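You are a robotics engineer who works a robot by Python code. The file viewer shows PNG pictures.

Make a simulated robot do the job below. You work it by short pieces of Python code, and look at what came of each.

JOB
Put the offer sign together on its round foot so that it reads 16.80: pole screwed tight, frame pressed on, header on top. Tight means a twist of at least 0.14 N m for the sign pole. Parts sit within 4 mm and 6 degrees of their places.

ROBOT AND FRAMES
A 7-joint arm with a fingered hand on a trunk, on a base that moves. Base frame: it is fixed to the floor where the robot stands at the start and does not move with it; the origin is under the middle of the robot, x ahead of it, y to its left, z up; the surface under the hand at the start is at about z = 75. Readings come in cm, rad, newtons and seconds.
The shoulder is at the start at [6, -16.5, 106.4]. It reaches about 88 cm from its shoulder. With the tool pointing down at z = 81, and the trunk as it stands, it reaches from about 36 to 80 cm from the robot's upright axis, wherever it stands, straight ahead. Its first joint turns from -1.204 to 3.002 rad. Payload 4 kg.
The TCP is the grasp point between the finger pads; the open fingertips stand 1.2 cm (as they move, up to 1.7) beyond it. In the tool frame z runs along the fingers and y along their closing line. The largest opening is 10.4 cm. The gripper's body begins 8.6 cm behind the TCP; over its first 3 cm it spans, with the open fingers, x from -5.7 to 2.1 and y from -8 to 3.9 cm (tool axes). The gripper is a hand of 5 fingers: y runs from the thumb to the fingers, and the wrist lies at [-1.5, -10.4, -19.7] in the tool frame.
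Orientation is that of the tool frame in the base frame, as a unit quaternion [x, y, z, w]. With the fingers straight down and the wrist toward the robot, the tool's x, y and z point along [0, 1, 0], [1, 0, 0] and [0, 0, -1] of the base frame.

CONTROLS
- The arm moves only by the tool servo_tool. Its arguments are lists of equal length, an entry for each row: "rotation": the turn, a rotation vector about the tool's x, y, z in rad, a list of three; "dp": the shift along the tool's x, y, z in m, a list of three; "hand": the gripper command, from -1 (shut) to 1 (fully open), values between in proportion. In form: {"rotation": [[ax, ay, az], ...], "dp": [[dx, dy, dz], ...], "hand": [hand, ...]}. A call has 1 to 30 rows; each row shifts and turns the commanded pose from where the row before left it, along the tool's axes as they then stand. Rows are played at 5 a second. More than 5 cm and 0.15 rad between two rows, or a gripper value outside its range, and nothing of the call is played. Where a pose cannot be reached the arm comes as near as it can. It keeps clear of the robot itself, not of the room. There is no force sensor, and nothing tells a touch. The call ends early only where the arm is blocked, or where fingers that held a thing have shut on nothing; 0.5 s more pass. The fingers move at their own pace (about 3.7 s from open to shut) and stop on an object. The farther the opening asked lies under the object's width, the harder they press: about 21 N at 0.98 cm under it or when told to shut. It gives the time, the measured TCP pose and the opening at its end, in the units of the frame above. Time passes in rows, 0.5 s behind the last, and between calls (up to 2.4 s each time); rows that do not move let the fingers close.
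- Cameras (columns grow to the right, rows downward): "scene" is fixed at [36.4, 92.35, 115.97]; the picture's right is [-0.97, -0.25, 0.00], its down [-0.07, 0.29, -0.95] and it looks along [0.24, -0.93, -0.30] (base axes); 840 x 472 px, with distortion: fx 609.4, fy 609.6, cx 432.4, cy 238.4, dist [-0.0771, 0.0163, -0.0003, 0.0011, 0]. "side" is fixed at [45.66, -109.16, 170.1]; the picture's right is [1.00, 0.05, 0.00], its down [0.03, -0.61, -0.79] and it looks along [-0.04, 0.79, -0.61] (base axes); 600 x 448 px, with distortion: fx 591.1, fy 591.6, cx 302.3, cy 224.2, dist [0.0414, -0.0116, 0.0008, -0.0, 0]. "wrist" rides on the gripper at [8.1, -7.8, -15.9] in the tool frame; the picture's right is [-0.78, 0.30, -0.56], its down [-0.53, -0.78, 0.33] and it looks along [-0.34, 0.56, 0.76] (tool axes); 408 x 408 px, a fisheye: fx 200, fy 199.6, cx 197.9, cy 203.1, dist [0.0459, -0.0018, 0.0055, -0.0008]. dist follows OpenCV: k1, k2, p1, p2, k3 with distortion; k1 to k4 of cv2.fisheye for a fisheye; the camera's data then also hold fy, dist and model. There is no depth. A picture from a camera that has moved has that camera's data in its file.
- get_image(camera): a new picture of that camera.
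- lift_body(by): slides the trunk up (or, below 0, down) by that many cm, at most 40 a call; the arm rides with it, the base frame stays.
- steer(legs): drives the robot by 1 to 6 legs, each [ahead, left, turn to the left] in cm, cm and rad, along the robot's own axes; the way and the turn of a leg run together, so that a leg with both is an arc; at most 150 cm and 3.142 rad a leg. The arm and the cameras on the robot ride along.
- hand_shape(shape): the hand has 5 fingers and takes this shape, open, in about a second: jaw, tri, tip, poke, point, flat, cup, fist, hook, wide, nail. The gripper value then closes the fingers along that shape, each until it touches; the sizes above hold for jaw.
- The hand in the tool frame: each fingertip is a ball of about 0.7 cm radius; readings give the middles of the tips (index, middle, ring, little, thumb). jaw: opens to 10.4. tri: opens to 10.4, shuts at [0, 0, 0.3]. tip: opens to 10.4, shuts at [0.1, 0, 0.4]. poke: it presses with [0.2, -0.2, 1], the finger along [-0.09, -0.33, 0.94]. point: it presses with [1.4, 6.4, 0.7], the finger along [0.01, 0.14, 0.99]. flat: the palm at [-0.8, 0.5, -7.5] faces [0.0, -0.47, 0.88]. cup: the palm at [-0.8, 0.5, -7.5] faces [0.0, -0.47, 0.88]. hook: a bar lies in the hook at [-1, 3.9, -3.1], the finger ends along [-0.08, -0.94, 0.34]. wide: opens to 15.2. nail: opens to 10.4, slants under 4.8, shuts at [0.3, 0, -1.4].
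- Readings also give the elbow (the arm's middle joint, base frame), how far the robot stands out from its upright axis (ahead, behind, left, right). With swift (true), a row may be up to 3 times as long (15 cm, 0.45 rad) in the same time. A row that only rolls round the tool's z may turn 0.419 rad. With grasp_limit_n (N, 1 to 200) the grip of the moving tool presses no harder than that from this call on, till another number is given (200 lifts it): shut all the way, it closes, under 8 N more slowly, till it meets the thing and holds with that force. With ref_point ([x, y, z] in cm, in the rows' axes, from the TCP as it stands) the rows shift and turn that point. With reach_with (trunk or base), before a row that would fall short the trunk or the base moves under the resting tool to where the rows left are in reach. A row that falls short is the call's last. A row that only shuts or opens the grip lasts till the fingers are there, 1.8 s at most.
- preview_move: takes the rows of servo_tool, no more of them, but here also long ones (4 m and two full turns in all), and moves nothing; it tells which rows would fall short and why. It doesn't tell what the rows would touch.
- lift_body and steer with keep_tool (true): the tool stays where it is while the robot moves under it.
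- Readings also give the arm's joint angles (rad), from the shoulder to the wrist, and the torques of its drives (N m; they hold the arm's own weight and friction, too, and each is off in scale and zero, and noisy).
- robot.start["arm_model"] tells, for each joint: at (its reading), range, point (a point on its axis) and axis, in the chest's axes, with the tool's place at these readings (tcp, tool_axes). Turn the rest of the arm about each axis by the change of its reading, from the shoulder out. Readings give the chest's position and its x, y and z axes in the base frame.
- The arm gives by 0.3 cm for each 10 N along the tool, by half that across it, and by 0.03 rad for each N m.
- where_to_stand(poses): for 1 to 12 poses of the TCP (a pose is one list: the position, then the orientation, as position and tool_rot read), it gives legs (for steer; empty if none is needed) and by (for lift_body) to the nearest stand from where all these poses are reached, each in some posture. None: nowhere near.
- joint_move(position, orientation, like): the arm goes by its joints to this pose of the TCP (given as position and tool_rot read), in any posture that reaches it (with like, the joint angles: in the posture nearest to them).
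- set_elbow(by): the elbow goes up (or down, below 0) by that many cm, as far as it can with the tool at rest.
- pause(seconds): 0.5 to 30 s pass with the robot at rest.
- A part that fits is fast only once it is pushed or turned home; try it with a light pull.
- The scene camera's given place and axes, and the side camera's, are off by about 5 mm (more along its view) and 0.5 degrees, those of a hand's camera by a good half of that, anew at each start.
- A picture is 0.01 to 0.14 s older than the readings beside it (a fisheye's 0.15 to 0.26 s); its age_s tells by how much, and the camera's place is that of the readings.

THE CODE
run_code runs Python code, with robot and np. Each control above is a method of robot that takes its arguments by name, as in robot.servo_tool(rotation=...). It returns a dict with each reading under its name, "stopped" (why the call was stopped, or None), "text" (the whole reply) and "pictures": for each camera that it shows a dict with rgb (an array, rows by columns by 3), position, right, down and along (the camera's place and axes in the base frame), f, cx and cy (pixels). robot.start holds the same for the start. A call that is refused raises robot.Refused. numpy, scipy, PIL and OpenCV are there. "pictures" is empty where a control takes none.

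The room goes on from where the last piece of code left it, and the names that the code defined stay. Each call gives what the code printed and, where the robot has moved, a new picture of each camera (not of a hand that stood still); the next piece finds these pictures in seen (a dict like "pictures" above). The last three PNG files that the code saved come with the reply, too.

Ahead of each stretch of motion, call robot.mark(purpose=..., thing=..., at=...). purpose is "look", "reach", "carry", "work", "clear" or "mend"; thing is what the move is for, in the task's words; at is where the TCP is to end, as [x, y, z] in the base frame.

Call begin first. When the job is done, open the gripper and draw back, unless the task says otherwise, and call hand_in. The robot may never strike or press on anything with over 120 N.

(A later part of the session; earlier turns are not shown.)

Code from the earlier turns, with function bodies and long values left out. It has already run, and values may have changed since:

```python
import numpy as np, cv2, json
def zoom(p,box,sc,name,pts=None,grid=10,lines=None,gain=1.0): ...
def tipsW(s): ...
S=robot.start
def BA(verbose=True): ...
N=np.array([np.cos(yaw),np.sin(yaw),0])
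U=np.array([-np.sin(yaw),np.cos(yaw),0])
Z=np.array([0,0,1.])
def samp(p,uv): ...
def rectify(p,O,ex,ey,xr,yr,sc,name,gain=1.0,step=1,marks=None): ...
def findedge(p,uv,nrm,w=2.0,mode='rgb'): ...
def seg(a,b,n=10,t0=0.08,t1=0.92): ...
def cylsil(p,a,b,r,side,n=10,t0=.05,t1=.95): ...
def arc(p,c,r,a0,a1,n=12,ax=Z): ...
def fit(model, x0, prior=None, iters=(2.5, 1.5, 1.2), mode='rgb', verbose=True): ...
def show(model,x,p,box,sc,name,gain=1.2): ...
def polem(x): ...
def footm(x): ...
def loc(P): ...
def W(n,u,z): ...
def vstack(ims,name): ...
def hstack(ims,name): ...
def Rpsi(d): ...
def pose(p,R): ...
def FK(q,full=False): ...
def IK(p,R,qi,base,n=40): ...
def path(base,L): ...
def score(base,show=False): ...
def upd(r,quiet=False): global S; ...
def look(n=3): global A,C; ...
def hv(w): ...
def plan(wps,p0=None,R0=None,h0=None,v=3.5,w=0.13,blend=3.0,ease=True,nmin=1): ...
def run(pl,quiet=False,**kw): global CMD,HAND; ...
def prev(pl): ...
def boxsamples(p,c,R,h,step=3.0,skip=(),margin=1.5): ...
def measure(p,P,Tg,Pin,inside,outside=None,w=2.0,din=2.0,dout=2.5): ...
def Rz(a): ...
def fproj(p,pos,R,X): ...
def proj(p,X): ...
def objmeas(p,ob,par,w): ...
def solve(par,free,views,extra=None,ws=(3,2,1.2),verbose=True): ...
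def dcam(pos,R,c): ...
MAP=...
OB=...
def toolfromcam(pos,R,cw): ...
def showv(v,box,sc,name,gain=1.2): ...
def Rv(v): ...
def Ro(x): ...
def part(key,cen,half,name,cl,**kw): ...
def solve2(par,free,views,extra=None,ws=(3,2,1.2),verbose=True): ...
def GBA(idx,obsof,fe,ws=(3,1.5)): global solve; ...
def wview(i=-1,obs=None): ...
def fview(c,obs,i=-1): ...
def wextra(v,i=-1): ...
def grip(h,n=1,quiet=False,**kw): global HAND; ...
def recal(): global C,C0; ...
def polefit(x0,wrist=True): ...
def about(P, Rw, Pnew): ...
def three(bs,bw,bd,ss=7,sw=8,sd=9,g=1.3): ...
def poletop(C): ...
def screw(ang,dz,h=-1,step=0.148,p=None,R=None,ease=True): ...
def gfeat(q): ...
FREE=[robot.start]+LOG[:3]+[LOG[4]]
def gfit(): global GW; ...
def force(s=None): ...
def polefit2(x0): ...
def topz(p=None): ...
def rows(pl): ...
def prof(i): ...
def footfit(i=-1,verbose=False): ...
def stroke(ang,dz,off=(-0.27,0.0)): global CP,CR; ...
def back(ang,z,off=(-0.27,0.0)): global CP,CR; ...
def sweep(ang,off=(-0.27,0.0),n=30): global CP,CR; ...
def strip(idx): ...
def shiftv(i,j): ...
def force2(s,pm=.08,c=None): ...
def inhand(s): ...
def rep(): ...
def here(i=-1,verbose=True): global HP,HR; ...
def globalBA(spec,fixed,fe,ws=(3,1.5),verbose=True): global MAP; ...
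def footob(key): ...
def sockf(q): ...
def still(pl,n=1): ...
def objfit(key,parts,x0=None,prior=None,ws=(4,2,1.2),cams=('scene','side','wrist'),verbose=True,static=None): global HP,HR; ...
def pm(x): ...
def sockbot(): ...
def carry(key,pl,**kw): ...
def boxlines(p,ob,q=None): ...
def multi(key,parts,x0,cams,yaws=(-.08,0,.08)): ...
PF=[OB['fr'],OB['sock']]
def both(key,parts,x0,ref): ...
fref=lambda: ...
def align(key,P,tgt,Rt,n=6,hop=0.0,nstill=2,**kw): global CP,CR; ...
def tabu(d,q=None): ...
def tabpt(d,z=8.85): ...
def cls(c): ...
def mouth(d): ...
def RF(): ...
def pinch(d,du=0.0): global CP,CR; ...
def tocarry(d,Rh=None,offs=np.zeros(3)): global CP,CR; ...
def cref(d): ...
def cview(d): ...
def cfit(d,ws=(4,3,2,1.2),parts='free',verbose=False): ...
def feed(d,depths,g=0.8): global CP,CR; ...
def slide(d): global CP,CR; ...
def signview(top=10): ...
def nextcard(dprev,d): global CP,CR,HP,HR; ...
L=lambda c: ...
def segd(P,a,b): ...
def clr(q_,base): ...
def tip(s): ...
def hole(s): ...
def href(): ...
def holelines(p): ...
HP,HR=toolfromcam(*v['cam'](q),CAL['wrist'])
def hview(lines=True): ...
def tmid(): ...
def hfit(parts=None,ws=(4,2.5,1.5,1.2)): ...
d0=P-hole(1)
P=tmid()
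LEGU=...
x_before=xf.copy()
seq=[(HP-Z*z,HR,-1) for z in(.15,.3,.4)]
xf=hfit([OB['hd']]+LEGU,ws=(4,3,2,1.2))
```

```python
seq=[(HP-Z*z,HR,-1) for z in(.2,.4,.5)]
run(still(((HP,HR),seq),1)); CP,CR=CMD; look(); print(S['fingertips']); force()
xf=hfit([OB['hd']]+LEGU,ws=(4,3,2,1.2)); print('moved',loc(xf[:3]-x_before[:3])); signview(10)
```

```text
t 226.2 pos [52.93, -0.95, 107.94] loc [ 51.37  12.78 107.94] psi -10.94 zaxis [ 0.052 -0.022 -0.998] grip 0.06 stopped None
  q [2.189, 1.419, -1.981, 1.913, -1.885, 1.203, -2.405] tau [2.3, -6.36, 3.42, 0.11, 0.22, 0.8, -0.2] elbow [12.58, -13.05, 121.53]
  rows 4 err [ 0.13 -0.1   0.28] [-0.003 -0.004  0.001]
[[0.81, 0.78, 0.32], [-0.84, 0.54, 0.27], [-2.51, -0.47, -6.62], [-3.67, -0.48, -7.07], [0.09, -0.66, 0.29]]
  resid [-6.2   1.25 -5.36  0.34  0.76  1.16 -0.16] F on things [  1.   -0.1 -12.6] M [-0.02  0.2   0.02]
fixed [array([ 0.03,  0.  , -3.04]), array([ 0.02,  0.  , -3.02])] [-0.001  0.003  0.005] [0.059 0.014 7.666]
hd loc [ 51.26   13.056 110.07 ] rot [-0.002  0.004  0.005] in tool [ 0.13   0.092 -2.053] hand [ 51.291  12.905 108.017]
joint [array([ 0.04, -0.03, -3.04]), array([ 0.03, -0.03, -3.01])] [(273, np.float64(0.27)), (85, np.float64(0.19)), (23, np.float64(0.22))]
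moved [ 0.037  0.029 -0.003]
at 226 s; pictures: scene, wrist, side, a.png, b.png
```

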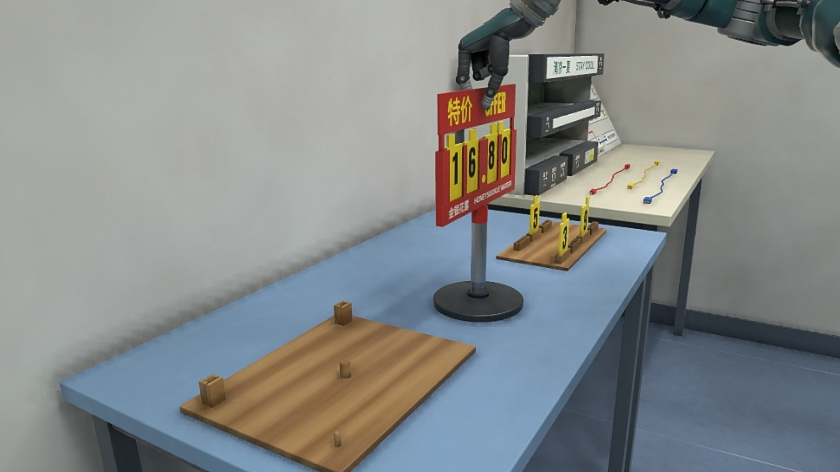

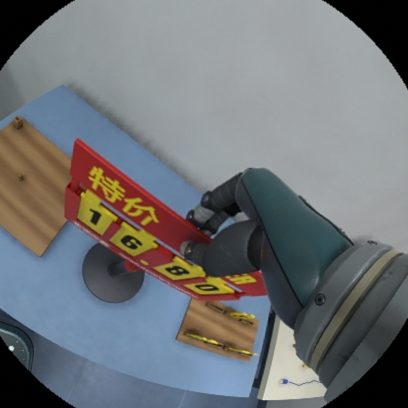

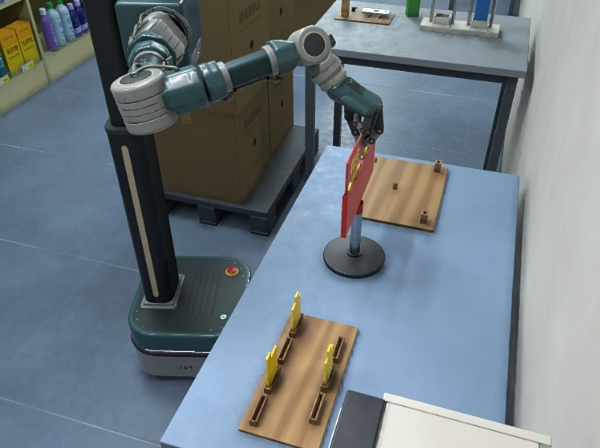

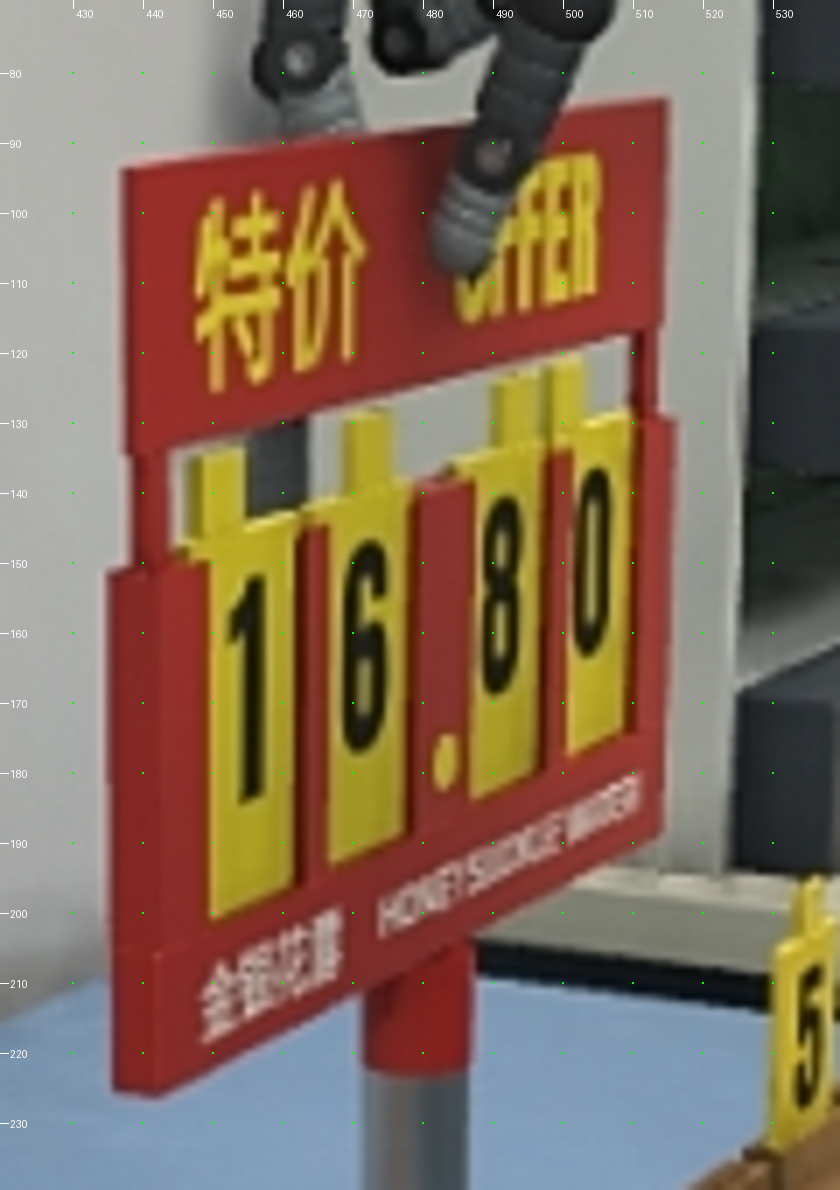

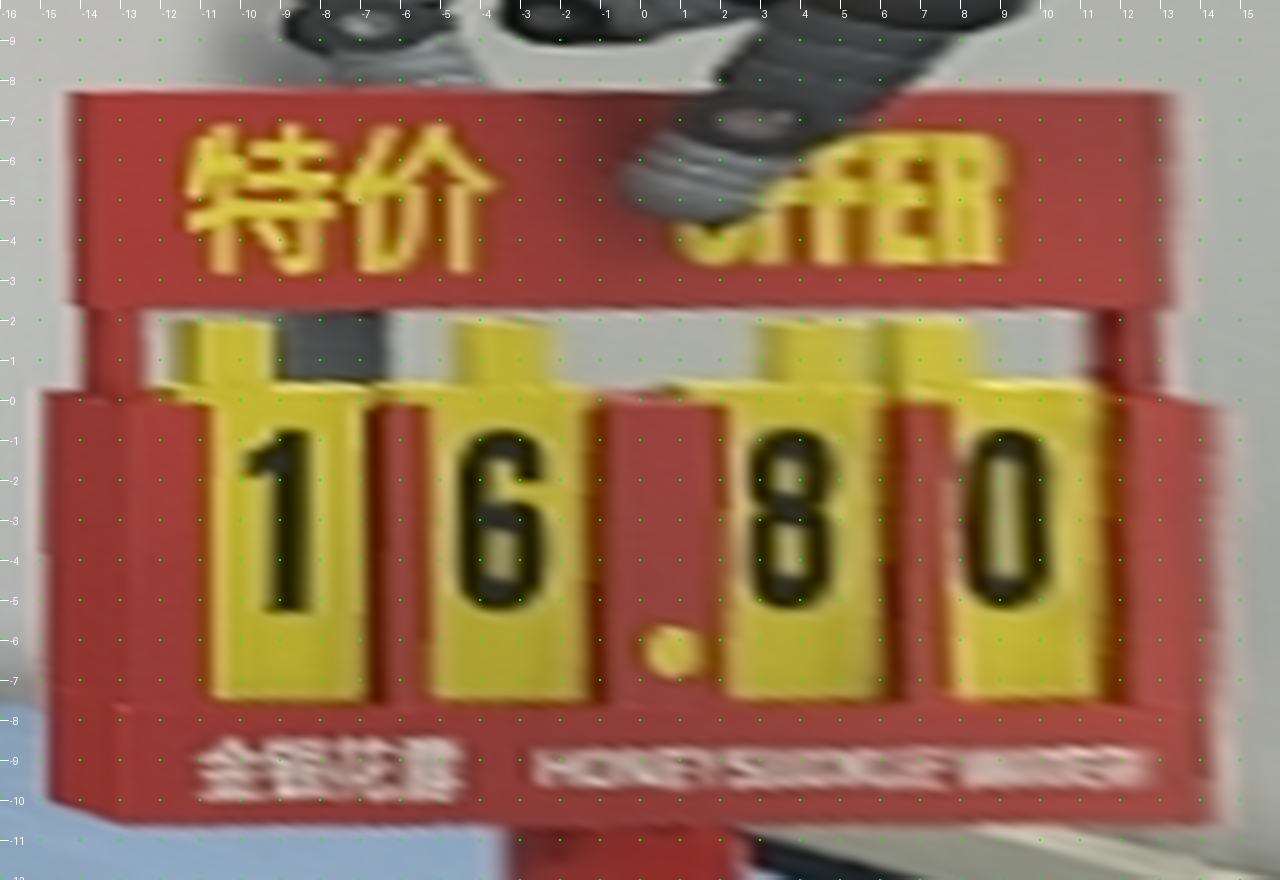

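```python
pe=W(39,19,119)
robot.mark(purpose='clear',thing='header',at=[float(a) for a in pe])
run(((HP,HR),[(HP+Z*.3,HR,-1),(HP+Z*.55,HR,-1)]),quiet=True)
grip(hv(3.4),1,True); print(S['grip_width'],S['fingertips'],loc(S['position']))
assert S['grip_width']>2
p0=np.array(S['position'])
pl=plan([(p0+Z*8.5,HR,hv(6)),(pe,HR,1.0)],p0,HR,v=3.0,blend=2.5); prev(pl)
run(pl); look(); print(S['grip_width'])
xf=hfit([OB['hd']]+LEGU,ws=(3,2,1.2)); print('moved',loc(xf[:3]-x_before[:3]))
vs=[fview(c,PF) for c in('scene','side')]; qf=solve(dict(MAP),{'fr':[.5,.5,.5,.05,.05,.05]},vs,None,(2,1.2),False); print('frame',loc(qf['fr'][:3]),qf['fr'][3:])
signview(10); zoom(C['scene'],(410,70,630,335),4,'c.png',grid=0)
```

```text
3.57 [[0.85, 2.43, 0.38], [-0.8, 2.24, 0.41], [-2.5, -0.69, -5.54], [-3.71, -0.85, -6.24], [-0.03, -2.48, 0.19]] [ 51.229  12.774 107.9  ]
every row is in reach
fingertips at the last pose, as now bent (base frame): [[45.2, 8.7, 118.6], [44.8, 7.1, 118.7], [41.2, 6.1, 124.5], [40.9, 5.0, 125.2], [40.2, 8.8, 118.6]]
t 231.0 pos [42.55, 8.32, 118.91] loc [ 38.95  19.05 118.91] psi -11.11 zaxis [ 0.042 -0.02  -0.999] grip 10.27 stopped None
  q [2.473, 1.372, -1.815, 2.196, -1.649, 1.627, -2.175] tau [6.01, -9.22, 6.89, -2.33, -0.58, -0.08, -0.01] elbow [12.44, -12.52, 124.74]
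  rows 10 err [-0.04  0.06 -0.09] [ 0.002  0.009 -0.003]
10.27
fixed [array([ 0.21, -0.45, -3.09]), array([ 0.15, -0.45, -3.06])] [-0.001  0.005  0.003] [ 0.24  -0.44   7.624]
hd loc [ 51.254  12.971 110.059] rot [-0.001  0.002  0.004] in tool [-6.645 11.235  9.53 ] hand [ 39.137  18.909 118.954]
joint [array([ 0.06, -0.11, -3.05]), array([ 0.04, -0.11, -3.04])] [(270, np.float64(0.21)), (89, np.float64(0.2)), (49, np.float64(0.58))]
moved [ 0.219 -0.425 -0.045]
frame [ 51.172  13.112 102.408] [-0.001  0.001  0.005]
at 231 s; pictures: scene, wrist, side, a.png, b.png, c.png
```

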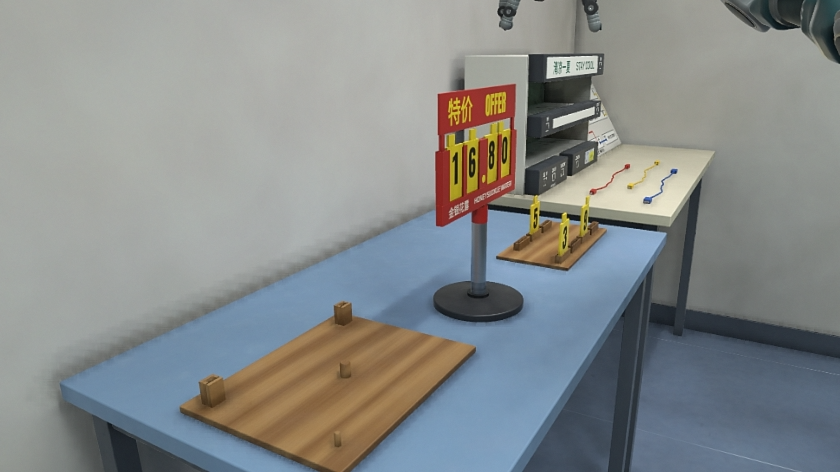

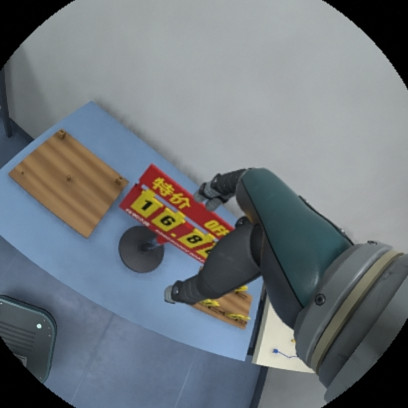

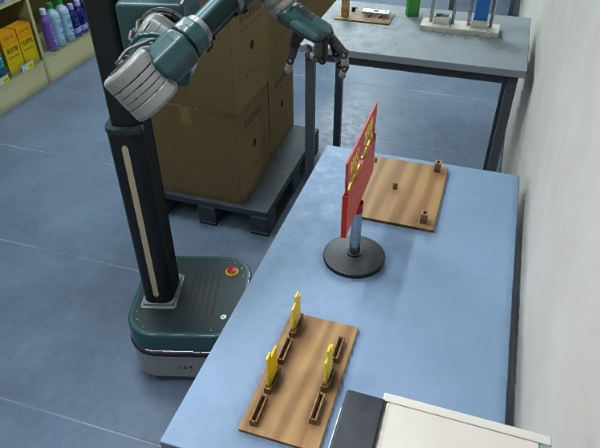

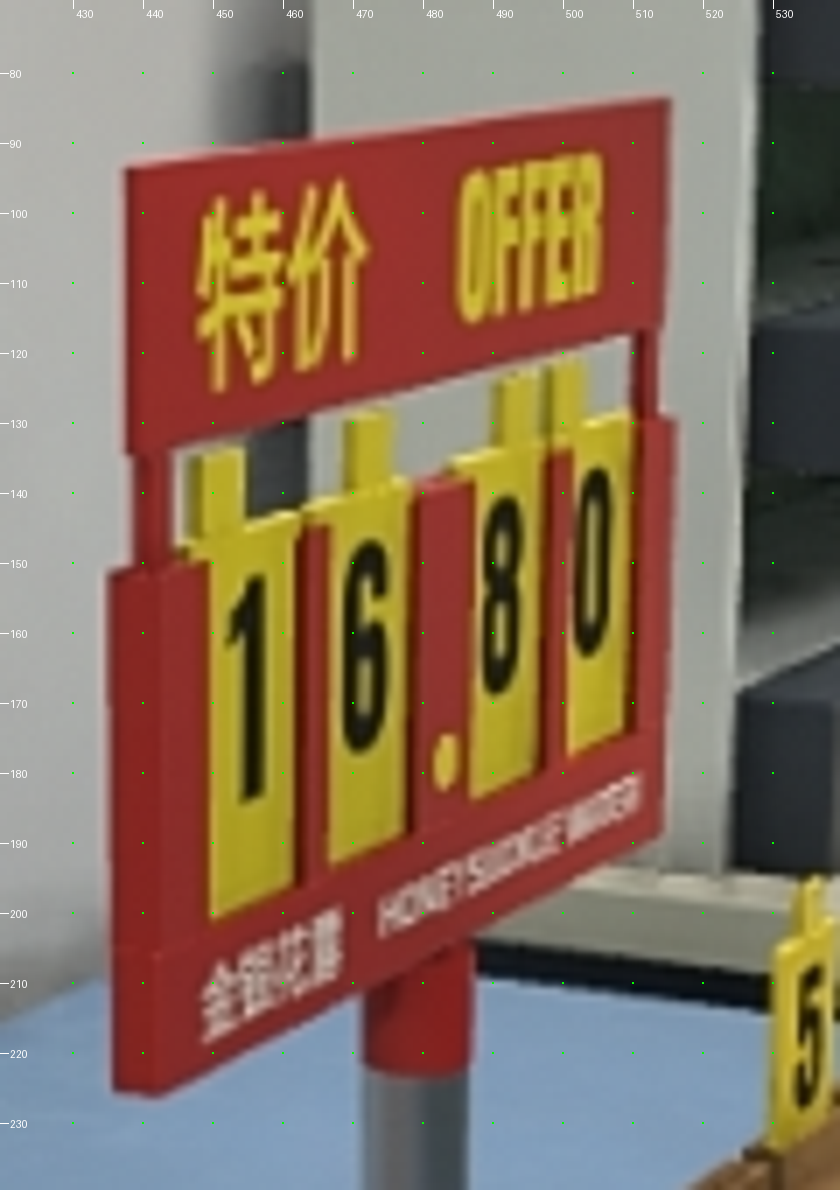

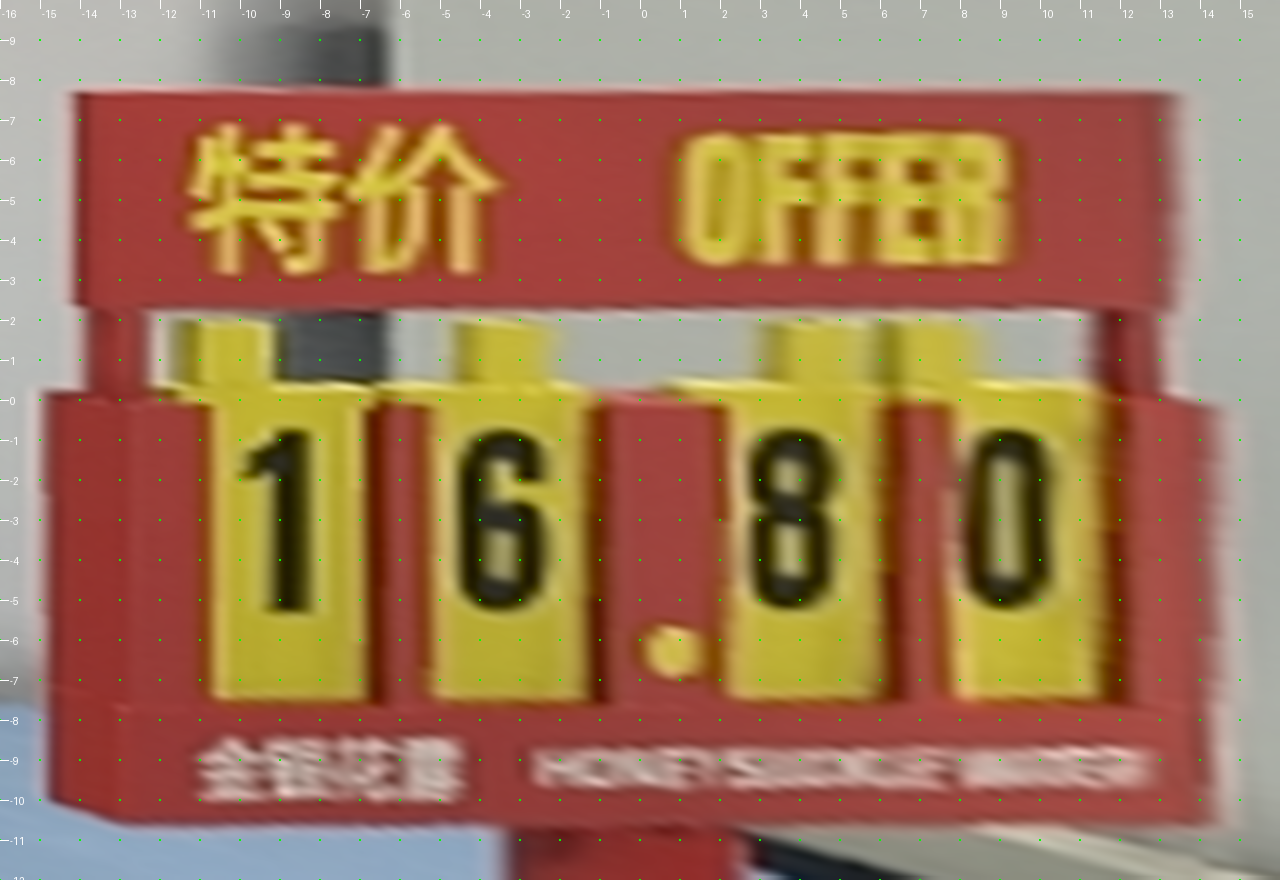

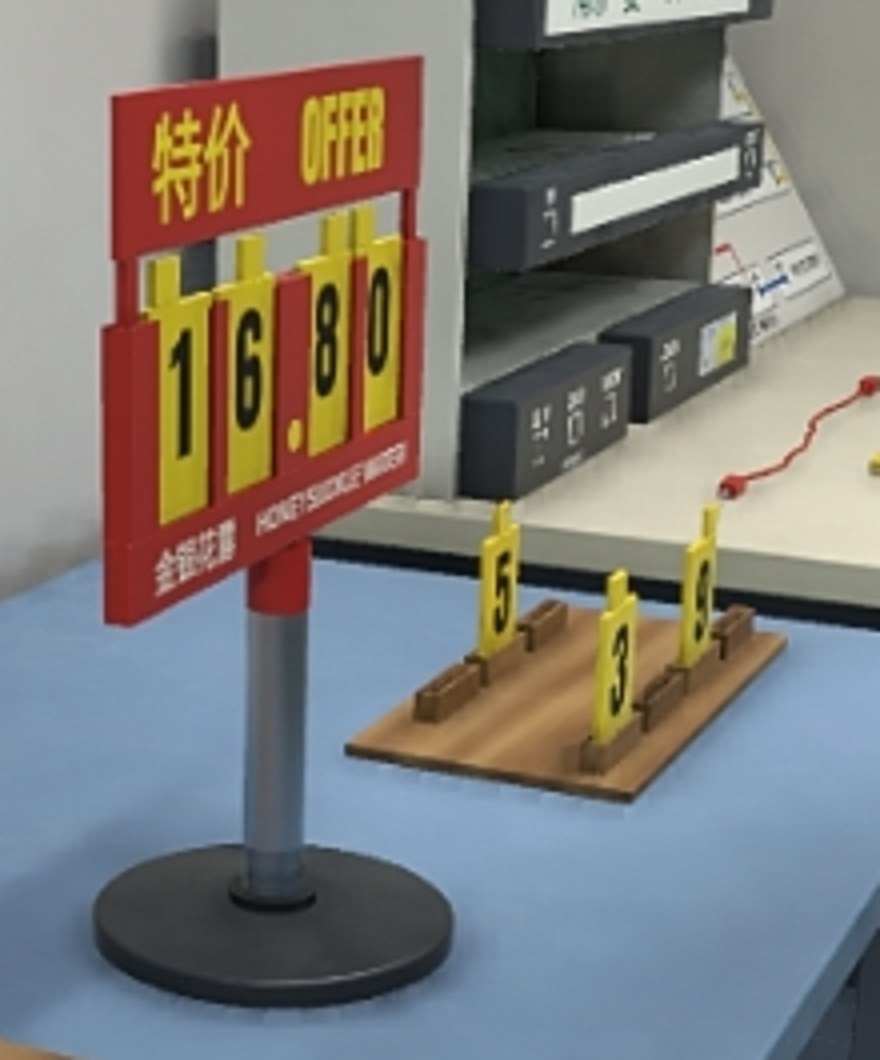

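```python
MAP['hd']=x_before.copy()
vs=objfit('hd',[OB['hd']]+LEGU,prior=[.5,.5,.5,.05,.05,.05],ws=(3,2,1.2),cams=('scene','wrist'),verbose=False); print(href(),[(len(v['r']),v['r'].std().round(2)) for v in vs])
print('header - frame',loc(MAP['hd'][:3]-MAP['fr'][:3]),np.degrees(MAP['hd'][3:]-MAP['fr'][3:]))
zoom(C['wrist'],(105,150,245,280),7,'a.png',lines=boxlines(C['wrist'],OB['hd'])+boxlines(C['wrist'],OB['fr']))
zoom(C['side'],(315,90,400,290),5.5,'b.png',lines=boxlines(C['side'],OB['hd']))
```

```text
hd loc [ 51.222  12.996 110.064] rot [-0.001 -0.003  0.005] in tool [-6.628 11.211  9.515] hand [ 39.13   18.92  118.943]
[array([ 0.08, -0.08, -3.04]), array([ 0.07, -0.08, -3.03])] [(270, np.float64(0.2)), (90, np.float64(0.23))]
header - frame [ 0.045 -0.072  7.665] [-0.019 -0.202 -0.029]
at 231 s; pictures: a.png, b.png
```

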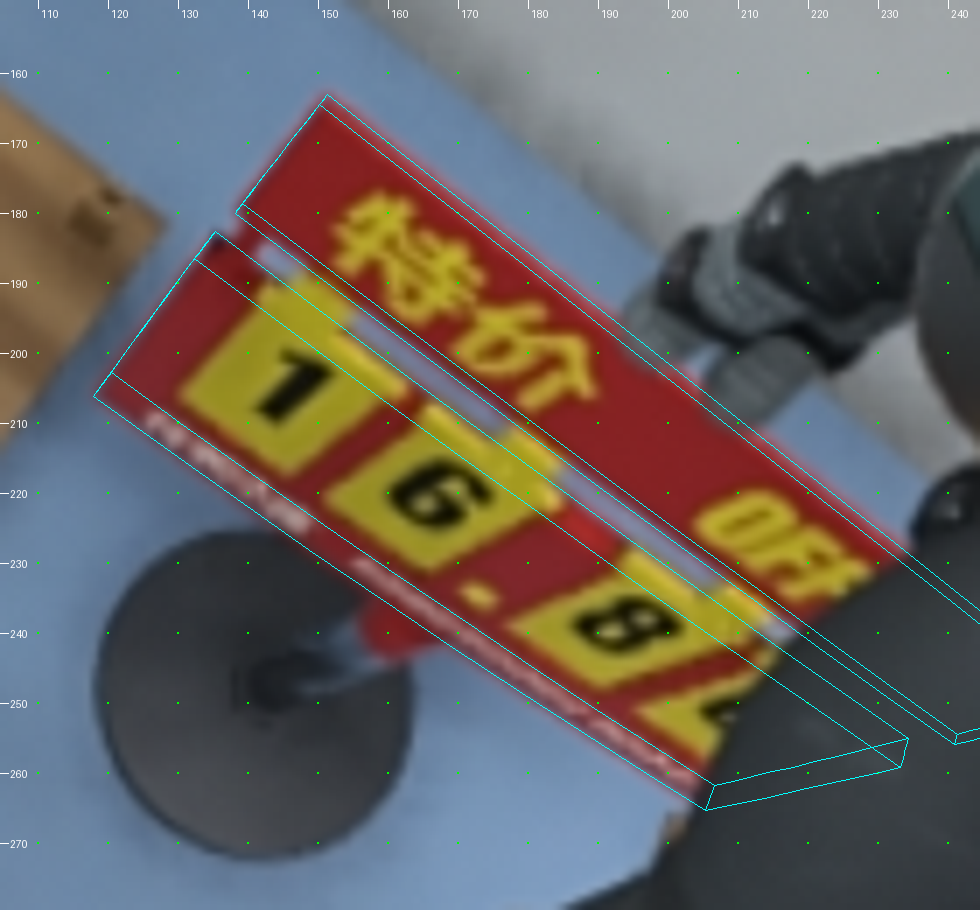

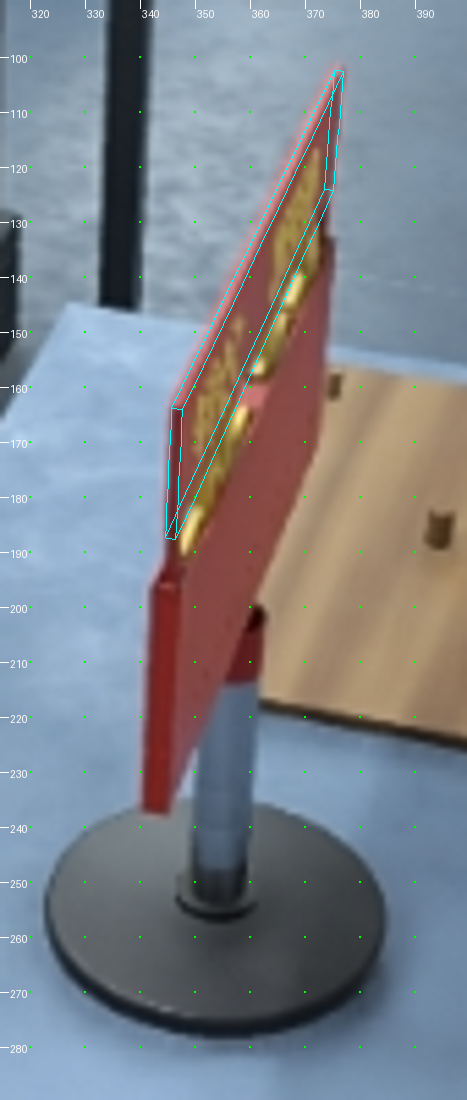

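Request:
hand_in()

```text
Handed in.
```

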